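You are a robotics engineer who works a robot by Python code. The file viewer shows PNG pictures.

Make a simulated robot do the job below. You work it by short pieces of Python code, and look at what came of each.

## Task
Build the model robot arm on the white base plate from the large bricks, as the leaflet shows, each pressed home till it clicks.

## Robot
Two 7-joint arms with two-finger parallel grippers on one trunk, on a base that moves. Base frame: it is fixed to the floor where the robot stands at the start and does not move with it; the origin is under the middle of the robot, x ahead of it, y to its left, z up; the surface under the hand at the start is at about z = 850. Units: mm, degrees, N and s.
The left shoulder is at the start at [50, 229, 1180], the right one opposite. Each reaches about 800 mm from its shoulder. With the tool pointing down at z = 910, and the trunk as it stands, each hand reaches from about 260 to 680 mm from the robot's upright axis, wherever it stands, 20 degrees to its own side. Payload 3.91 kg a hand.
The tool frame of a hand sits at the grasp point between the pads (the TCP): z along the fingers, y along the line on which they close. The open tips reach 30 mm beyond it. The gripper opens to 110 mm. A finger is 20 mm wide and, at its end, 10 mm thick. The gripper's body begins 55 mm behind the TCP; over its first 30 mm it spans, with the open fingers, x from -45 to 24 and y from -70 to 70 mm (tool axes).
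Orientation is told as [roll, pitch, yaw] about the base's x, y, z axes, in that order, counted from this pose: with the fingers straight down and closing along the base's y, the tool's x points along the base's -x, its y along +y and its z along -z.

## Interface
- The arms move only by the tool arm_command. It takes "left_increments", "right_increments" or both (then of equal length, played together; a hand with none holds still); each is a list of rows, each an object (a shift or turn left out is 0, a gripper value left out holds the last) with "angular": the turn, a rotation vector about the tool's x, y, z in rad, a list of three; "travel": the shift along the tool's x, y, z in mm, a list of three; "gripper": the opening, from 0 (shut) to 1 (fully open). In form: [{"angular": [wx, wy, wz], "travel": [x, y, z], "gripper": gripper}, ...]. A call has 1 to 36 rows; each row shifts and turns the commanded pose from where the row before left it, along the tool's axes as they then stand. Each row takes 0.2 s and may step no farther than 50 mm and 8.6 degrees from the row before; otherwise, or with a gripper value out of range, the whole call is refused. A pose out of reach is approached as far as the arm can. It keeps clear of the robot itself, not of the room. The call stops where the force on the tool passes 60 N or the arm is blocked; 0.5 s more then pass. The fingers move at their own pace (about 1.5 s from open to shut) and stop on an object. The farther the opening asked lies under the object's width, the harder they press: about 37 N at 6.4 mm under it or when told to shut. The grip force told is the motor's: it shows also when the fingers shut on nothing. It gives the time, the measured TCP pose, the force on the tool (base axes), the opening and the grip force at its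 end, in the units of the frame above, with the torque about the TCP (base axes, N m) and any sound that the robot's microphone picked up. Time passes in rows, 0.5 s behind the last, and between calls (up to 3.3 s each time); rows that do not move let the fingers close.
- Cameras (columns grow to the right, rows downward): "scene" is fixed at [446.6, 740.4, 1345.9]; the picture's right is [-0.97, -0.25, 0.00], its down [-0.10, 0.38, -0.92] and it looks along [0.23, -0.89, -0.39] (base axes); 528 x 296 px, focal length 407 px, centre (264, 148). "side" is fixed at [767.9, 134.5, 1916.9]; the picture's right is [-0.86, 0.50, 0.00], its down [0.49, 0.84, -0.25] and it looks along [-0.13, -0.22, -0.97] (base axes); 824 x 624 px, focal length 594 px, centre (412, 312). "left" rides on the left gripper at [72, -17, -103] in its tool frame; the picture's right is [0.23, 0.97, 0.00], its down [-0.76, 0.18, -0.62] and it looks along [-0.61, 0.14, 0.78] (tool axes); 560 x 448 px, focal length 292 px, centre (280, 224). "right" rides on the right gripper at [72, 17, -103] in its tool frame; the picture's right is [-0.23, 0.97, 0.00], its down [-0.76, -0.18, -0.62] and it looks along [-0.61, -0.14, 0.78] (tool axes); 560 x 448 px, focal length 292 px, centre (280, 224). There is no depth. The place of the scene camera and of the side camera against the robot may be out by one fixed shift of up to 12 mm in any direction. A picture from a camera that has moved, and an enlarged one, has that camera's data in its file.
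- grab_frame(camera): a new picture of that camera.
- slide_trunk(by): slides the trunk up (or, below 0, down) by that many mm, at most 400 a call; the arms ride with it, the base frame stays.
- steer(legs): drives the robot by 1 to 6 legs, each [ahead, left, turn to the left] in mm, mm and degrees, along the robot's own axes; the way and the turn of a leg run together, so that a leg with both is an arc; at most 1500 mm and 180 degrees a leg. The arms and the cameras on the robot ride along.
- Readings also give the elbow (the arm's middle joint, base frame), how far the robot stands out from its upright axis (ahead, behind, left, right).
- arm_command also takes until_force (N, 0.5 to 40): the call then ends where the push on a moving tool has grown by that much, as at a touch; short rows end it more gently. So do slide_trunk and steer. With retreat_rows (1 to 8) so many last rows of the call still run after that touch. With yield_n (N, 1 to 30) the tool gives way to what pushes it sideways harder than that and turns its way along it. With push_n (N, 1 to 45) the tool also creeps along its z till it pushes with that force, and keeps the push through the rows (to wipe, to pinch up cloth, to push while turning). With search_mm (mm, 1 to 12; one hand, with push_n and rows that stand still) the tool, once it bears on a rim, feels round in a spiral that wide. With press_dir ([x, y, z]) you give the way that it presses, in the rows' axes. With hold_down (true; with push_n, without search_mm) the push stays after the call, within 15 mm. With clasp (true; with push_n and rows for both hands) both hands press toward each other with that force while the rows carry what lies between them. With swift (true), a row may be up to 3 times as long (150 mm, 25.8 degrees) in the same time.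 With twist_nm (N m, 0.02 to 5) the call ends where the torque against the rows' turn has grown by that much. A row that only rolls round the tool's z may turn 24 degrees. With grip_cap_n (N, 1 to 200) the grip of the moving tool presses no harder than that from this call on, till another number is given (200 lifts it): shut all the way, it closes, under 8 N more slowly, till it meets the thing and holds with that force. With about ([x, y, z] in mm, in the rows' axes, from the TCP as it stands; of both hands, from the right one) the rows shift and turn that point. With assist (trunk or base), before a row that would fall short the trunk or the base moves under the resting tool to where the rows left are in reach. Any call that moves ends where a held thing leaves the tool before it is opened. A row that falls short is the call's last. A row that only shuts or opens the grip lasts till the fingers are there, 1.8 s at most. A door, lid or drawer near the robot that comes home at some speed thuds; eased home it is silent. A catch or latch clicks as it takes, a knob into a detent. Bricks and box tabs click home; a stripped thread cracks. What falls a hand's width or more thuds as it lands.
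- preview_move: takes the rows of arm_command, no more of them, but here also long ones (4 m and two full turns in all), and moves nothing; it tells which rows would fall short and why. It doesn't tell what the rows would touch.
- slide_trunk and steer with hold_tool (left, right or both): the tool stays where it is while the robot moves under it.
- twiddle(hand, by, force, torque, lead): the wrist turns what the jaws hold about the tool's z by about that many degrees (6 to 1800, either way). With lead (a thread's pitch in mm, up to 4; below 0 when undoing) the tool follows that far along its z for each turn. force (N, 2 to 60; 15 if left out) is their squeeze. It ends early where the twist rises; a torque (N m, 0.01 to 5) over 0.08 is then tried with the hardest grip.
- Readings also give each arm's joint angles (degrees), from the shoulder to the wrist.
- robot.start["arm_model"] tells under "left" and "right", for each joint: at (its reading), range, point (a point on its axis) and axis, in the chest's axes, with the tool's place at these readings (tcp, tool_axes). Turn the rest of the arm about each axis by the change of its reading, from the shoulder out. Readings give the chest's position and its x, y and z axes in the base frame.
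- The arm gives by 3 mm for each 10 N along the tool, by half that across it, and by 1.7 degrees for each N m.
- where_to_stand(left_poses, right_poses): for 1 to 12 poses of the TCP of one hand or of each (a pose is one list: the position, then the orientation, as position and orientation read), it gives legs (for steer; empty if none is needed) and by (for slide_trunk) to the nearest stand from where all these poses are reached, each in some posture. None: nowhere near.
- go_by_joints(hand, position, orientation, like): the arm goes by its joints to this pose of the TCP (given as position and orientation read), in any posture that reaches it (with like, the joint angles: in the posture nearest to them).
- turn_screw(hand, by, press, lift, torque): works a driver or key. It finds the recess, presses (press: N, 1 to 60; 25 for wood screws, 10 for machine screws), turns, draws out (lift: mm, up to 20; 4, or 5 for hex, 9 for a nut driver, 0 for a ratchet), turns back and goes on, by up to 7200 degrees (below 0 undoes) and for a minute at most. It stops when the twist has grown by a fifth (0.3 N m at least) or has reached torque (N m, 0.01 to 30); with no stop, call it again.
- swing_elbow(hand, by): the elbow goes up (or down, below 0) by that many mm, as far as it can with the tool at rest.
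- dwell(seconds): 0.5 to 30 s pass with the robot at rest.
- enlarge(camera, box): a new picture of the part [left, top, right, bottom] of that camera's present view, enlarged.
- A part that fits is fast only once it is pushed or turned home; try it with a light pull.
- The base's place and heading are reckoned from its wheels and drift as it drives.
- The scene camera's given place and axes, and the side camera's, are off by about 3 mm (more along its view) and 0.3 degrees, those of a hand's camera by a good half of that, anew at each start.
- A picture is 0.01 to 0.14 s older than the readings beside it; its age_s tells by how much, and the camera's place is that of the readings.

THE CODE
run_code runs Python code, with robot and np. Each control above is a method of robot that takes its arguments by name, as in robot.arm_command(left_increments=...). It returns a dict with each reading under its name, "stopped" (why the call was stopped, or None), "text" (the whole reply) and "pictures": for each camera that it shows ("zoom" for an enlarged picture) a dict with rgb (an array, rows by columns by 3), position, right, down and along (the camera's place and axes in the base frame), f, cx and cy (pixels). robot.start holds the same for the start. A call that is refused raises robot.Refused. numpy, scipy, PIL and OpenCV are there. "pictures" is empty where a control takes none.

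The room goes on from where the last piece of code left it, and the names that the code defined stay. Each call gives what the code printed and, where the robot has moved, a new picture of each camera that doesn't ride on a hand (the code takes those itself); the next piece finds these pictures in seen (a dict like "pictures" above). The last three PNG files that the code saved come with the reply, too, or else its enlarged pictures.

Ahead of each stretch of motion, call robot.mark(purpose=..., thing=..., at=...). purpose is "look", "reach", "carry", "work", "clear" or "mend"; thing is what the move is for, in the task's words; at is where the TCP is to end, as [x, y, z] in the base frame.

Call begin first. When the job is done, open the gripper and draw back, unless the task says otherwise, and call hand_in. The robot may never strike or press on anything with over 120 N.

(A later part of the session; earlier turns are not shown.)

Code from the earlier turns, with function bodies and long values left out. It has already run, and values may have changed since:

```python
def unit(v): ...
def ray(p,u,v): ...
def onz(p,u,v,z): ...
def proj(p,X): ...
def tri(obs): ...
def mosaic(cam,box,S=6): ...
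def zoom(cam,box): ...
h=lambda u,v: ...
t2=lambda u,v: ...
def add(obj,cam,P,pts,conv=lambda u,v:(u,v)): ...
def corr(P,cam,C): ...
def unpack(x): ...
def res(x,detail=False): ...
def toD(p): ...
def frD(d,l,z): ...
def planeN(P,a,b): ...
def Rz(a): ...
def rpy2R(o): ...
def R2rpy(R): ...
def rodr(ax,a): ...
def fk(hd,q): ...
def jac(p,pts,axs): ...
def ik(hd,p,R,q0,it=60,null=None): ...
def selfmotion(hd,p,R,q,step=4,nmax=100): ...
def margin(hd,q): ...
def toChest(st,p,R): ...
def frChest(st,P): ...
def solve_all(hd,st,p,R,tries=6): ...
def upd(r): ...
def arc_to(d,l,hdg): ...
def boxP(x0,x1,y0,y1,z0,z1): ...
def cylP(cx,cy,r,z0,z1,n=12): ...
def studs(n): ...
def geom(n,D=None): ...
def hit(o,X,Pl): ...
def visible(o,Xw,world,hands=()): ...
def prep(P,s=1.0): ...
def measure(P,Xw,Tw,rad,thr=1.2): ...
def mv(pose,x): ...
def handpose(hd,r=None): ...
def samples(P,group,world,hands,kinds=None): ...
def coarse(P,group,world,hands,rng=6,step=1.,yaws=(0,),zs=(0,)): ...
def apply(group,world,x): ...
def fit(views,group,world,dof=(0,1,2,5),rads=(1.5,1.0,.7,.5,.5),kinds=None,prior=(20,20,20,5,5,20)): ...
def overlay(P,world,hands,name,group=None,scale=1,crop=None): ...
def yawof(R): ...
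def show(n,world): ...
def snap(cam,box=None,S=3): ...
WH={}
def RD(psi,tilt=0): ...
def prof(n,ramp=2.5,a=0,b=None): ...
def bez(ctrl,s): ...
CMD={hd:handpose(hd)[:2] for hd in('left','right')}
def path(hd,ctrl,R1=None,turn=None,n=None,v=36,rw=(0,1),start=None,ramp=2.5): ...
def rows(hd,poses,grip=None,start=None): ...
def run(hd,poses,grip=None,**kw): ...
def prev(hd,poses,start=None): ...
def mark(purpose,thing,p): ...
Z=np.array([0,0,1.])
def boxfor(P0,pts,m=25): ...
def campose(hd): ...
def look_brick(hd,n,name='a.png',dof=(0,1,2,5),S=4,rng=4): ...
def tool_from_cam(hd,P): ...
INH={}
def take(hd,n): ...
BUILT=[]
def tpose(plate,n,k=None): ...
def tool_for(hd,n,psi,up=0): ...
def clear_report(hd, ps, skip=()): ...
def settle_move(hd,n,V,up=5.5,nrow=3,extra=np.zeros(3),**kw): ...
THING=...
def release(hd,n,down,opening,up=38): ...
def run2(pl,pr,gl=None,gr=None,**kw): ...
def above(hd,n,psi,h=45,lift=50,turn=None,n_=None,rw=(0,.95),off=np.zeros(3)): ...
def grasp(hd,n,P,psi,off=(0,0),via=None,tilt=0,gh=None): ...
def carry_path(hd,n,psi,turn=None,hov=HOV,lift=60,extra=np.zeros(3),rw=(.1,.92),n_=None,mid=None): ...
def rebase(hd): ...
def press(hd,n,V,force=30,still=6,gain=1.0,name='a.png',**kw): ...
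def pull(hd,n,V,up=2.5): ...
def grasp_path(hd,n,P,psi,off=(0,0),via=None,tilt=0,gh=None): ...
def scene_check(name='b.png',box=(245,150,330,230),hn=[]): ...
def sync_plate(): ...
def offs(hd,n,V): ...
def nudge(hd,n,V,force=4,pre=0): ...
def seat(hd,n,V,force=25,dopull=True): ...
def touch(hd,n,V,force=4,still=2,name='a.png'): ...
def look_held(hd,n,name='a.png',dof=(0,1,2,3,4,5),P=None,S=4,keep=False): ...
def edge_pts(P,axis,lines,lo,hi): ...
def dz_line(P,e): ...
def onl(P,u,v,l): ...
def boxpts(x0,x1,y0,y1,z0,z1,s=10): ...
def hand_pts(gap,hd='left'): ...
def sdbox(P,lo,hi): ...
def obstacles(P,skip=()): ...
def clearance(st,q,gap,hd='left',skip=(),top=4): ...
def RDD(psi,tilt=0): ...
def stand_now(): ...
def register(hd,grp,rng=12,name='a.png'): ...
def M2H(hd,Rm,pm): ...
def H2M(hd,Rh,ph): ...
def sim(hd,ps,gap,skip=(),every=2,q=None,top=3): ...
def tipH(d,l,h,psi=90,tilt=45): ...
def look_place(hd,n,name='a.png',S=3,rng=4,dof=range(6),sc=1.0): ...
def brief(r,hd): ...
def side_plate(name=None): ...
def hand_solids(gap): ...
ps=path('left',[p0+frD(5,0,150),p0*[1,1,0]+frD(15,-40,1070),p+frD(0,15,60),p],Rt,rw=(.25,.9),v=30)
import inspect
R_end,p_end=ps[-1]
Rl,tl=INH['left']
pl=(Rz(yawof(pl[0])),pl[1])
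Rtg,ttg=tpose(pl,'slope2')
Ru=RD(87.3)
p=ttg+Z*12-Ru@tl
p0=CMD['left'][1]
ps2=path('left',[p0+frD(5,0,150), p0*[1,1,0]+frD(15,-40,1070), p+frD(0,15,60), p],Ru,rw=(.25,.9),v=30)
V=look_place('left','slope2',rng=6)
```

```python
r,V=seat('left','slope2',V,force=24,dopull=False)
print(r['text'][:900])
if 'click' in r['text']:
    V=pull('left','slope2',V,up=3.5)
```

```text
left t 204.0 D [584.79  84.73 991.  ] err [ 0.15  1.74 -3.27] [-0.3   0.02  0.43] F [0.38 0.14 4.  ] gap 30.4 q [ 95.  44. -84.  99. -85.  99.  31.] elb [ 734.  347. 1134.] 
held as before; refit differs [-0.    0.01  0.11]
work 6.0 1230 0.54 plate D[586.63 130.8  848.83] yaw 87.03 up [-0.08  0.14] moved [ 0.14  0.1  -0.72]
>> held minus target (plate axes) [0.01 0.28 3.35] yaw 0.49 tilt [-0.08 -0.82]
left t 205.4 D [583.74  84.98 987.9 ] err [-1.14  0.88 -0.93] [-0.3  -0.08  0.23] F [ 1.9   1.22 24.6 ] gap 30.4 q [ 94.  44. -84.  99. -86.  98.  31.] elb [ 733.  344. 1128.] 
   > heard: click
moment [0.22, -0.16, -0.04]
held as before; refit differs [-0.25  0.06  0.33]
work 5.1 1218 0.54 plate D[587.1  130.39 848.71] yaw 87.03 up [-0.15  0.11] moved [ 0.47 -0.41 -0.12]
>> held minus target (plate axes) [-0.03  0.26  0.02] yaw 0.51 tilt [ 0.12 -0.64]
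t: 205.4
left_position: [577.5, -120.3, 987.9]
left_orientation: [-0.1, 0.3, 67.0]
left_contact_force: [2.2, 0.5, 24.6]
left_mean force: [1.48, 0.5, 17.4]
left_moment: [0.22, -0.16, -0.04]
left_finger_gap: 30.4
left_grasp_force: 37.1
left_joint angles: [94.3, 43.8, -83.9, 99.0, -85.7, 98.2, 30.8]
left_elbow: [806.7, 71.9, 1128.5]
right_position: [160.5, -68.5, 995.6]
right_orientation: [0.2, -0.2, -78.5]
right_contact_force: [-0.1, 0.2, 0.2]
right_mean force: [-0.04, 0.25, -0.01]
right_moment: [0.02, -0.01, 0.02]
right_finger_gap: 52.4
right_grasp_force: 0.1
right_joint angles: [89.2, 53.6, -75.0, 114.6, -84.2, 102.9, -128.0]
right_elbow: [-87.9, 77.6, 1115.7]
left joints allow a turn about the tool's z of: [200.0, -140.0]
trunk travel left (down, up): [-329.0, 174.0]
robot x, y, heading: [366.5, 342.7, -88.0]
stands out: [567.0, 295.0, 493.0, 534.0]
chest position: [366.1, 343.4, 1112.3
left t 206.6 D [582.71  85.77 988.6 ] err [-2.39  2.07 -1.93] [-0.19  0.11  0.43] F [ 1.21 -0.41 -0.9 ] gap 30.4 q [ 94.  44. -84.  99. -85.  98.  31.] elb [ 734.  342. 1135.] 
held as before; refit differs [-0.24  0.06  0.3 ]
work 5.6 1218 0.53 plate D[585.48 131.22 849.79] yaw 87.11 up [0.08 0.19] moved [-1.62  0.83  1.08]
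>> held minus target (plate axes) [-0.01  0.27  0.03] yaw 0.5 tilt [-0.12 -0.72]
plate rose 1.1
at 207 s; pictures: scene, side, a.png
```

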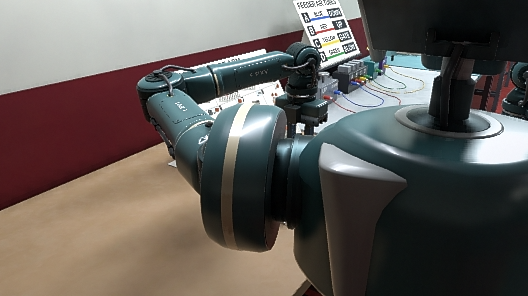

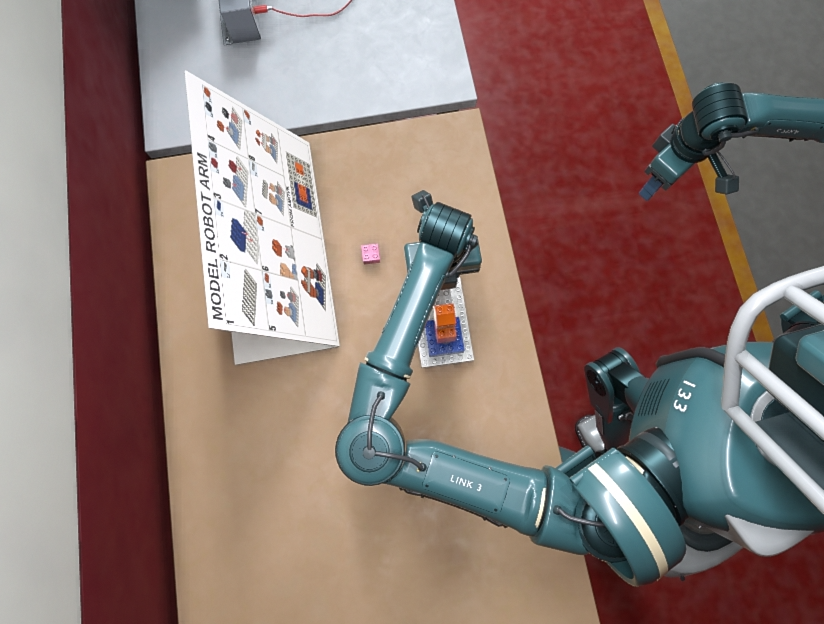

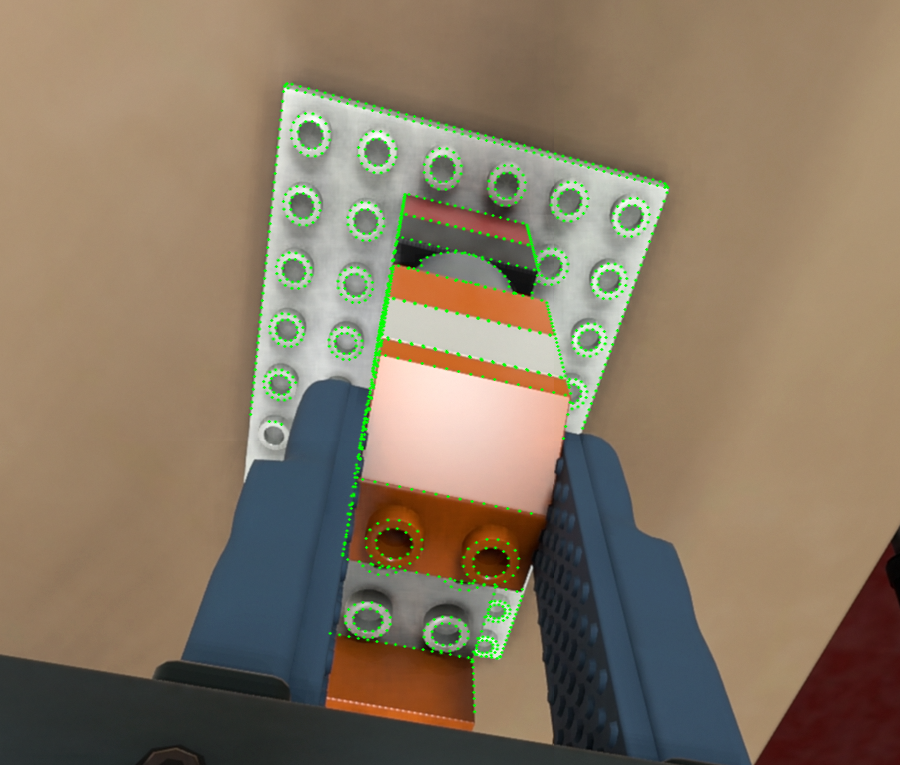

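```python
R0_,p0=CMD['left']; p1=p0-Z*1.2
pe=frD(690,340,1070)
psr=[(R0_,p1)]*3+path('left',[p1+Z*70, p1*[1,1,0]+frD(20,60,1085), pe],RD(100),start=(R0_,p1),v=32,rw=(.3,1))
for R_,p_ in psr: print(np.round(toD(p_),1))
print(prev('left',psr))
print(sim('left',psr[4:],60,skip=('slope2',)))
print(toD(np.array([767.9,134.5,1916.9])))
```

```text
[585.1  83.7 989.3]
[585.1  83.7 989.3]
[585.1  83.7 989.3]
[585.2  84.  998.1]
[ 587.    89.  1020.5]
[ 592.8  104.9 1043.2]
[ 601.6  127.8 1057.5]
[ 611.7  153.2 1065.8]
[ 622.2  179.3 1070.5]
[ 633.   205.6 1073. ]
[ 644.   231.9 1074. ]
[ 655.   258.2 1074. ]
[ 666.2  284.5 1073.3]
[ 677.4  310.7 1072. ]
[ 686.5  331.9 1070.6]
[ 690.  340. 1070.]
preview 16 left hand would fall short: row 15, 16 (row 15: joint 6 at its end (1 is at the shoulder); short by 11.0 mm and 1.0 degrees; another posture of the arm reaches the last pose; with assist the robot looks for a place from which the rows are in reach)
None
0 True [ 587.   89. 1021.] [ 97.  44. -82.  98. -83. 102.  30.] [(15, 'finger', 'model'), (100, 'body', 'model'), (126, 'flange', 'model')]
2 True [ 602.  128. 1058.] [101.  50. -79. 103. -78. 107.  31.] [(52, 'finger', 'model'), (137, 'body', 'model'), (163, 'flange', 'model')]
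4 True [ 622.  179. 1070.] [103.  59. -78. 111. -75. 109.  33.] [(65, 'finger', 'model'), (150, 'body', 'model'), (176, 'flange', 'model')]
6 True [ 644.  232. 1074.] [104.  69. -76. 118. -72. 112.  33.] [(71, 'finger', 'model'), (153, 'body', 'model'), (178, 'finger', 'strut')]
8 True [ 666.  285. 1073.] [105.  80. -74. 123. -70. 114.  31.] [(98, 'finger', 'model'), (161, 'body', 'model'), (187, 'cam', 'model')]
10 False [ 687.  332. 1071.] [106.  91. -73. 126. -69. 115.  27.] [(132, 'finger', 'model'), (177, 'body', 'model'), (185, 'elbow', 'table')]
11 False [ 690.  340. 1070.] [104.  92. -71. 126. -69. 115.  27.] [(138, 'finger', 'model'), (180, 'body', 'model'), (183, 'elbow', 'table')]
[104.22  92.38 -71.05 126.24 -69.37 115.    26.7 ]
[ 675.25  389.62 1916.9 ]
at 207 s; pictures: scene, side
```

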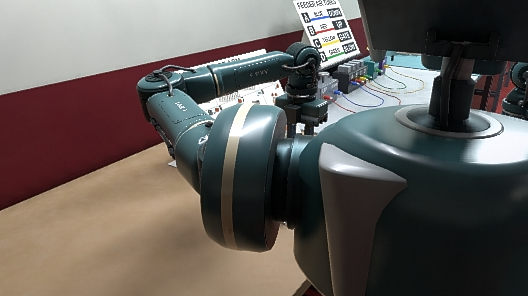

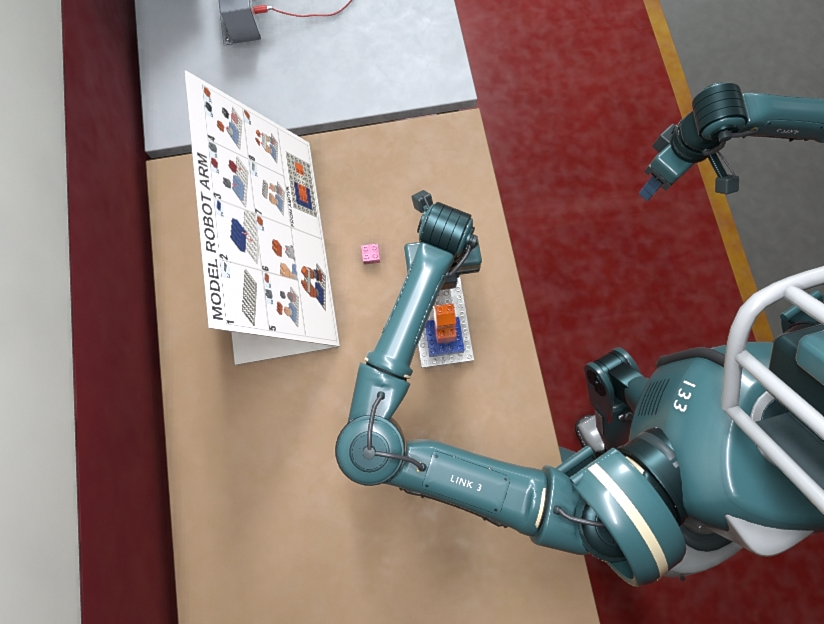

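```python
for pe,psi in [(frD(720,330,1045),100),(frD(730,330,1040),110),(frD(720,330,1030),100)]:
    psr=[(R0_,p1)]*3+path('left',[p1+Z*70, p1*[1,1,0]+frD(20,60,1085), pe],RD(psi),start=(R0_,p1),v=32,rw=(.3,1))
    print(toD(pe),psi); prev('left',psr)
    sim('left',psr[4:],110,skip=('slope2',),every=3)
```

```text
[ 720.  330. 1045.] 100
preview 16 every row is in reach
0 True [ 587.   89. 1021.] [ 97.  44. -82.  98. -83. 102.  30.] [(23, 'finger', 'model'), (100, 'body', 'model'), (126, 'flange', 'model')]
3 True [ 618.  154. 1062.] [102.  55. -79. 107. -77. 108.  30.] [(56, 'finger', 'model'), (141, 'body', 'model'), (167, 'flange', 'model')]
6 True [ 660.  229. 1062.] [103.  71. -77. 116. -74. 110.  29.] [(58, 'finger', 'model'), (141, 'body', 'model'), (157, 'finger', 'board')]
9 True [ 703.  303. 1051.] [103.  88. -76. 122. -75. 112.  23.] [(98, 'finger', 'model'), (147, 'body', 'model'), (164, 'cam', 'strut')]
11 True [ 720.  330. 1045.] [102.  94. -76. 122. -76. 112.  19.] [(122, 'finger', 'model'), (157, 'body', 'model'), (165, 'finger', 'table')]
[ 730.  330. 1040.] 110
preview 16 every row is in reach
0 True [ 587.   89. 1021.] [ 98.  44. -82.  98. -83. 102.  30.] [(24, 'finger', 'model'), (101, 'body', 'model'), (127, 'flange', 'model')]
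3 True [ 621.  155. 1061.] [102.  56. -79. 107. -77. 108.  31.] [(55, 'finger', 'model'), (140, 'body', 'model'), (166, 'flange', 'model')]
6 True [ 665.  230. 1059.] [103.  72. -77. 116. -75. 110.  32.] [(55, 'finger', 'model'), (138, 'body', 'model'), (155, 'finger', 'board')]
9 True [ 712.  303. 1046.] [102.  88. -77. 121. -76. 111.  29.] [(92, 'finger', 'model'), (141, 'body', 'model'), (159, 'cam', 'strut')]
11 True [ 730.  330. 1040.] [102.  94. -77. 121. -77. 112.  27.] [(116, 'finger', 'model'), (152, 'body', 'model'), (160, 'finger', 'table')]
[ 720.  330. 1030.] 100
preview 16 every row is in reach
0 True [ 587.   89. 1021.] [ 98.  44. -82.  98. -83. 102.  30.] [(23, 'finger', 'model'), (100, 'body', 'model'), (126, 'flange', 'model')]
3 True [ 619.  155. 1059.] [102.  55. -79. 107. -77. 108.  30.] [(53, 'finger', 'model'), (138, 'body', 'model'), (164, 'flange', 'model')]
6 True [ 660.  230. 1054.] [102.  72. -77. 117. -75. 109.  29.] [(52, 'finger', 'model'), (133, 'body', 'model'), (154, 'finger', 'board')]
9 True [ 704.  303. 1038.] [101.  89. -77. 123. -76. 110.  22.] [(93, 'finger', 'model'), (136, 'body', 'model'), (157, 'cam', 'strut')]
11 True [ 720.  330. 1030.] [101.  95. -77. 124. -77. 110.  19.] [(118, 'finger', 'model'), (146, 'body', 'model'), (150, 'finger', 'table')]
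at 207 s; pictures: scene, side
```

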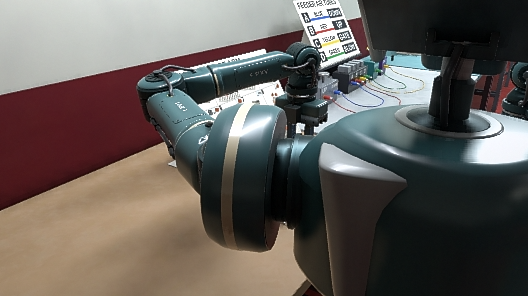

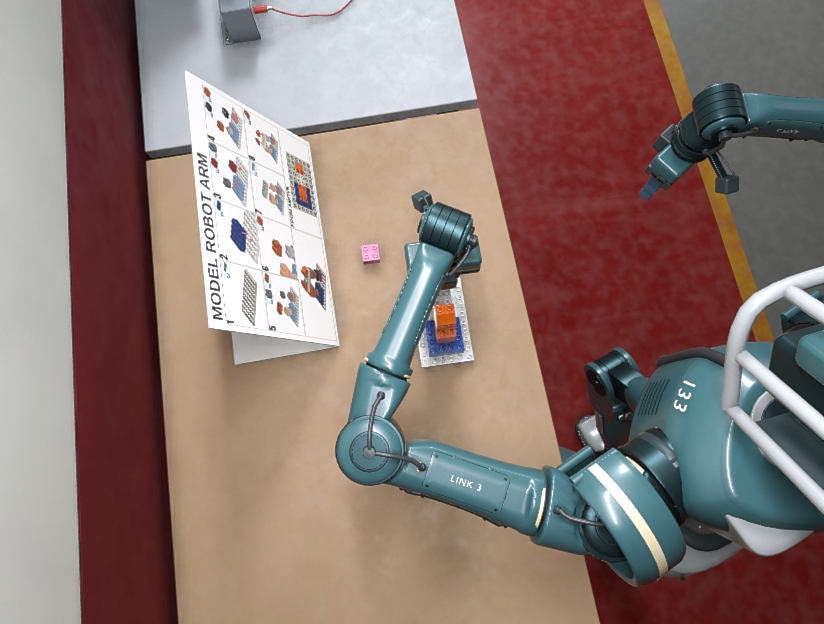

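```python
p1=p0-Z*1.5; pe=frD(720,330,1040)
psr=[(R0_,p1)]*3+path('left',[p1+Z*70, p1*[1,1,0]+frD(20,60,1085), pe],RD(100),start=(R0_,p1),v=32,rw=(.3,1))
mark('clear',THING['slope2'],pe)
r=run('left',psr,grip={2:54,6:110})
BUILT.append('slope2')
print(r['stopped'], BUILT)
side_plate('c.png')
P=snap('side',(395,260,490,380),6)
from PIL import Image
Image.fromarray(P['rgb']).save('d.png')
```

```text
left t 210.6 D [ 718.03  331.89 1038.3 ] err [-1.97  1.89 -1.7 ] [-0.23  0.16 -0.05] F [-0.62 -0.33  0.  ] gap 110.2 q [104.  95. -79. 123. -76. 111.  19.] elb [ 746.  609. 1114.] 
None ['blueL', 'blueR', 'red', 'rnd1', 'black', 'orR', 'rnd2', 'or23', 'orL', 'white', 'slope1', 'slope2']
side 2836 0.56 plate D[585.47 137.05 847.08] yaw 87.94 up [0. 0.]
at 211 s; pictures: scene, side, c.png, d.png
```

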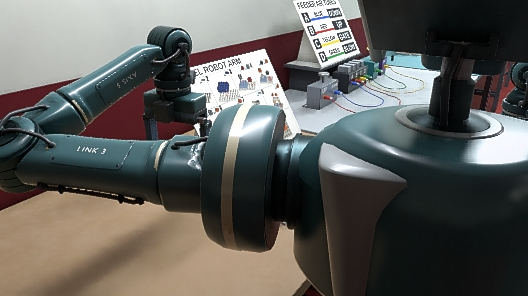

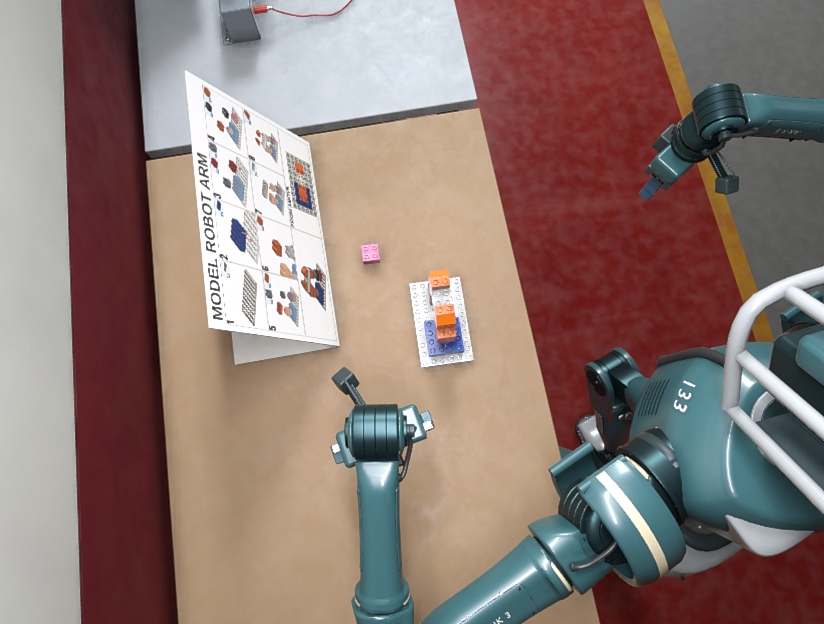

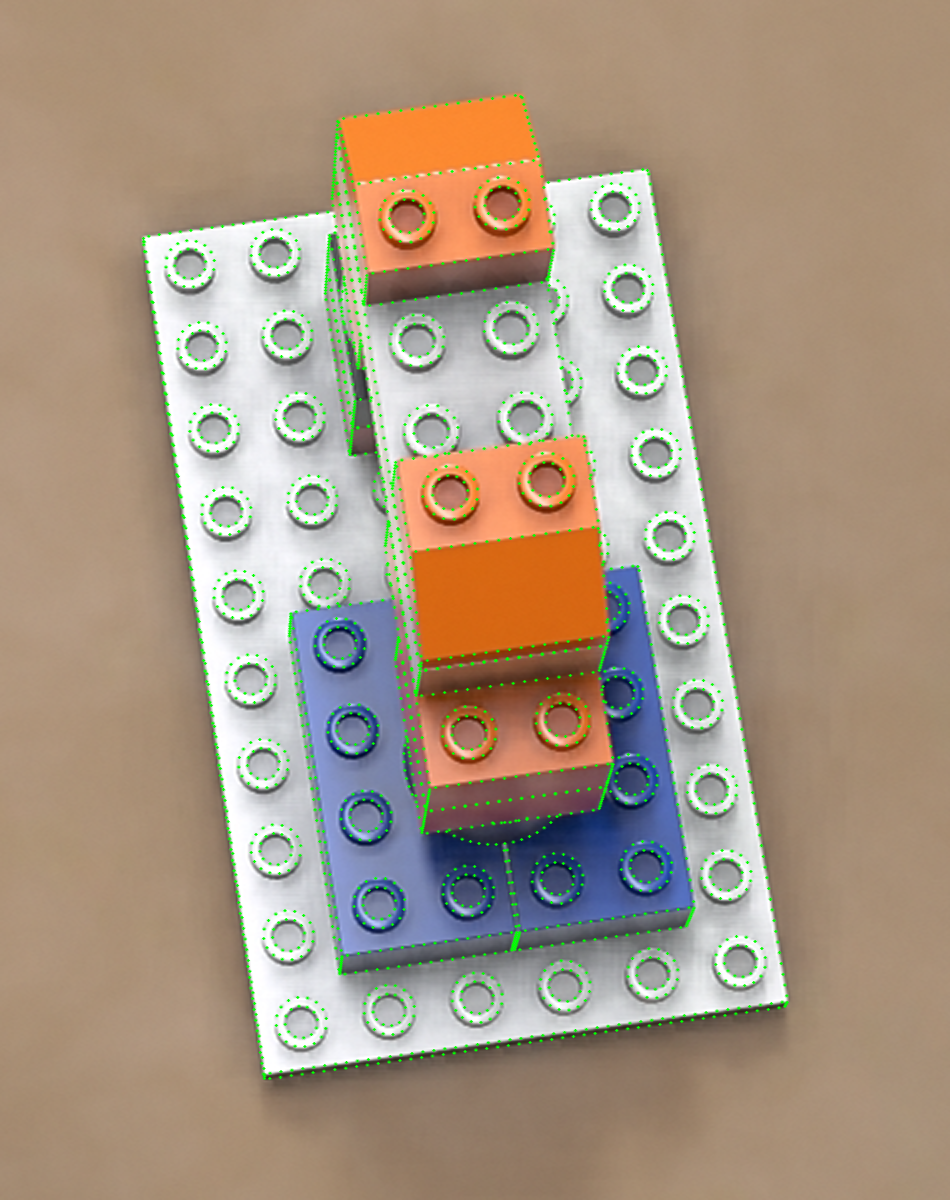

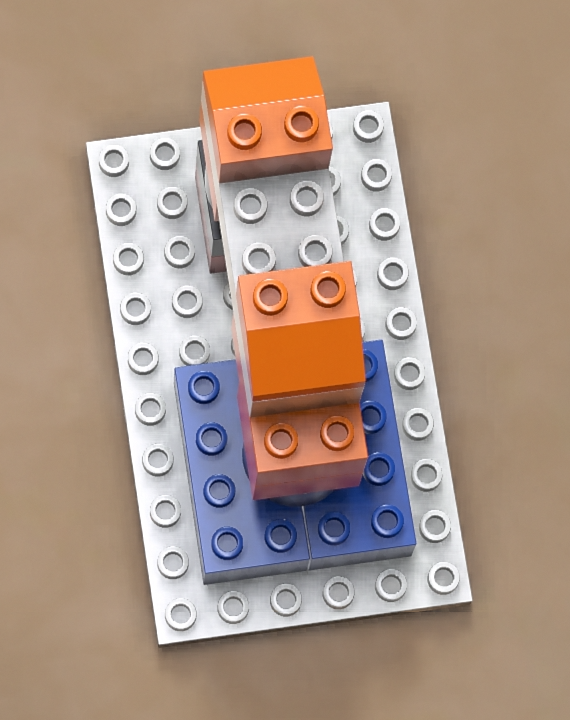

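```python
import cv2
P=snap('side',(225,130,345,350),6)
im=P['rgb']; im=np.rot90(im,-1)
Image.fromarray(np.ascontiguousarray(im)).save('e.png')
P2=snap('side',(280,140,335,320),6)
im2=np.ascontiguousarray(np.rot90(P2['rgb'],-1))
im2=cv2.resize(im2,None,fx=1.3,fy=2.0,interpolation=cv2.INTER_CUBIC)
Image.fromarray(im2).save('f.png')
P3=robot.grab_frame(camera='left')['pictures']['left']
Image.fromarray(P3['rgb']).save('g.png')
print(im.shape,im2.shape)
```

```text
(720, 1320, 3) (660, 1404, 3)
at 211 s; pictures: e.png, f.png, g.png
```

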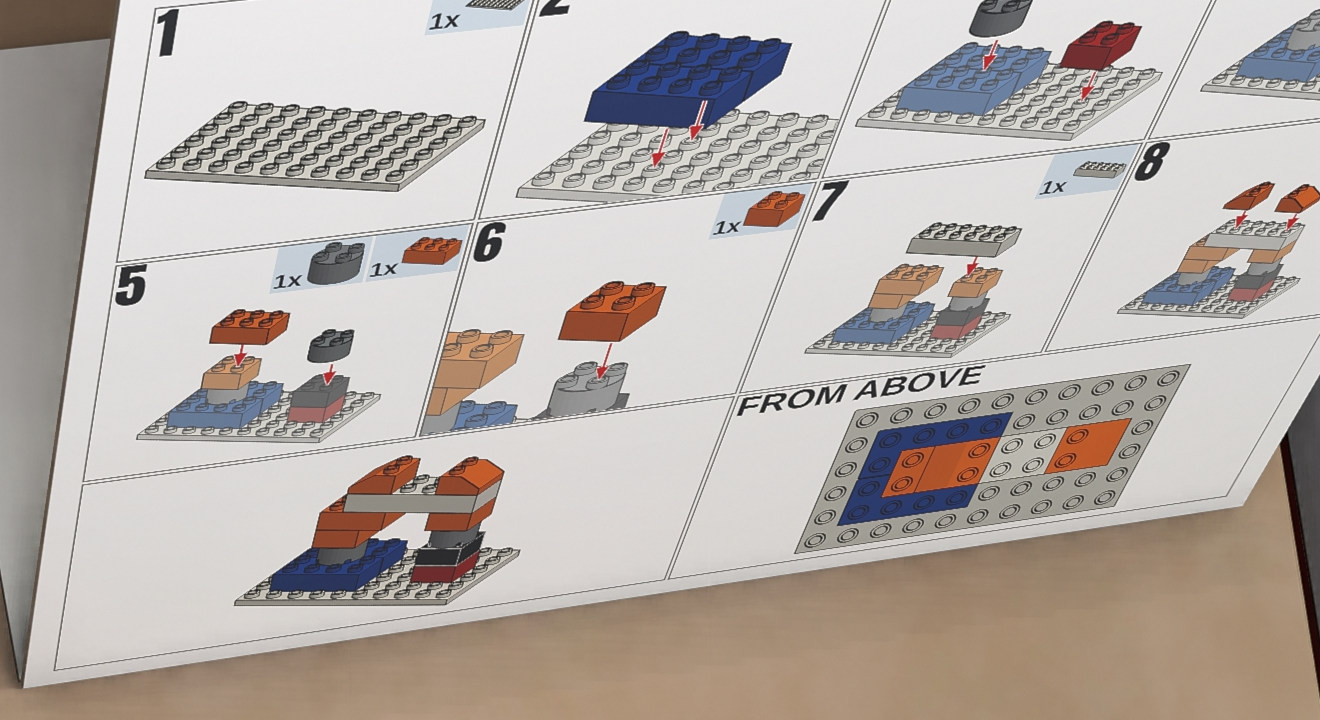

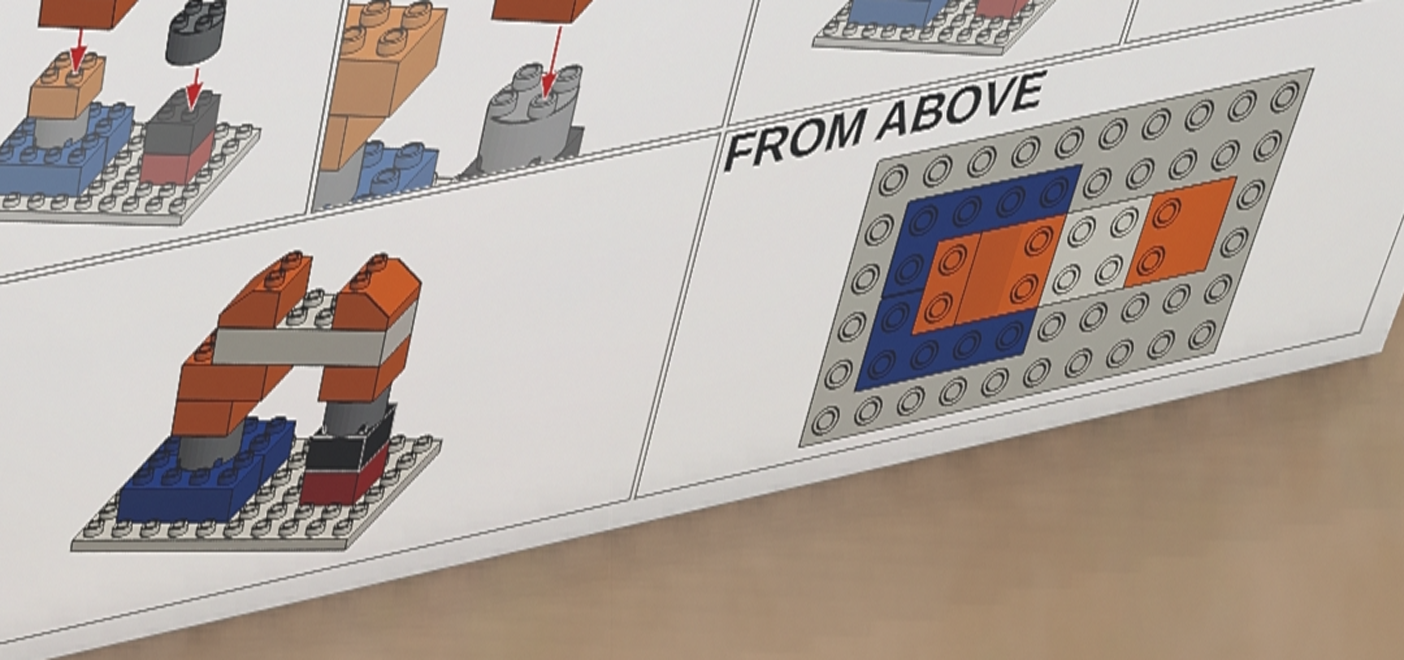

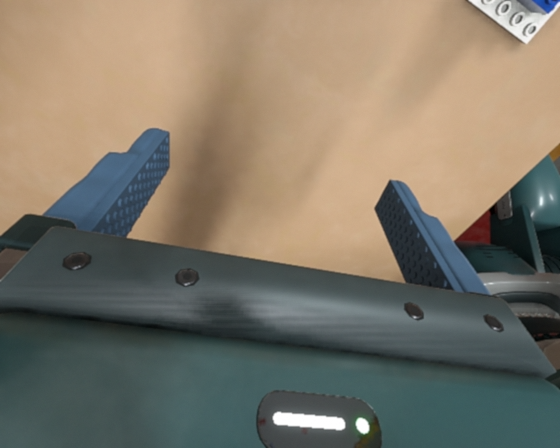

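Request:
hand_in()

```text
Handed in.
```

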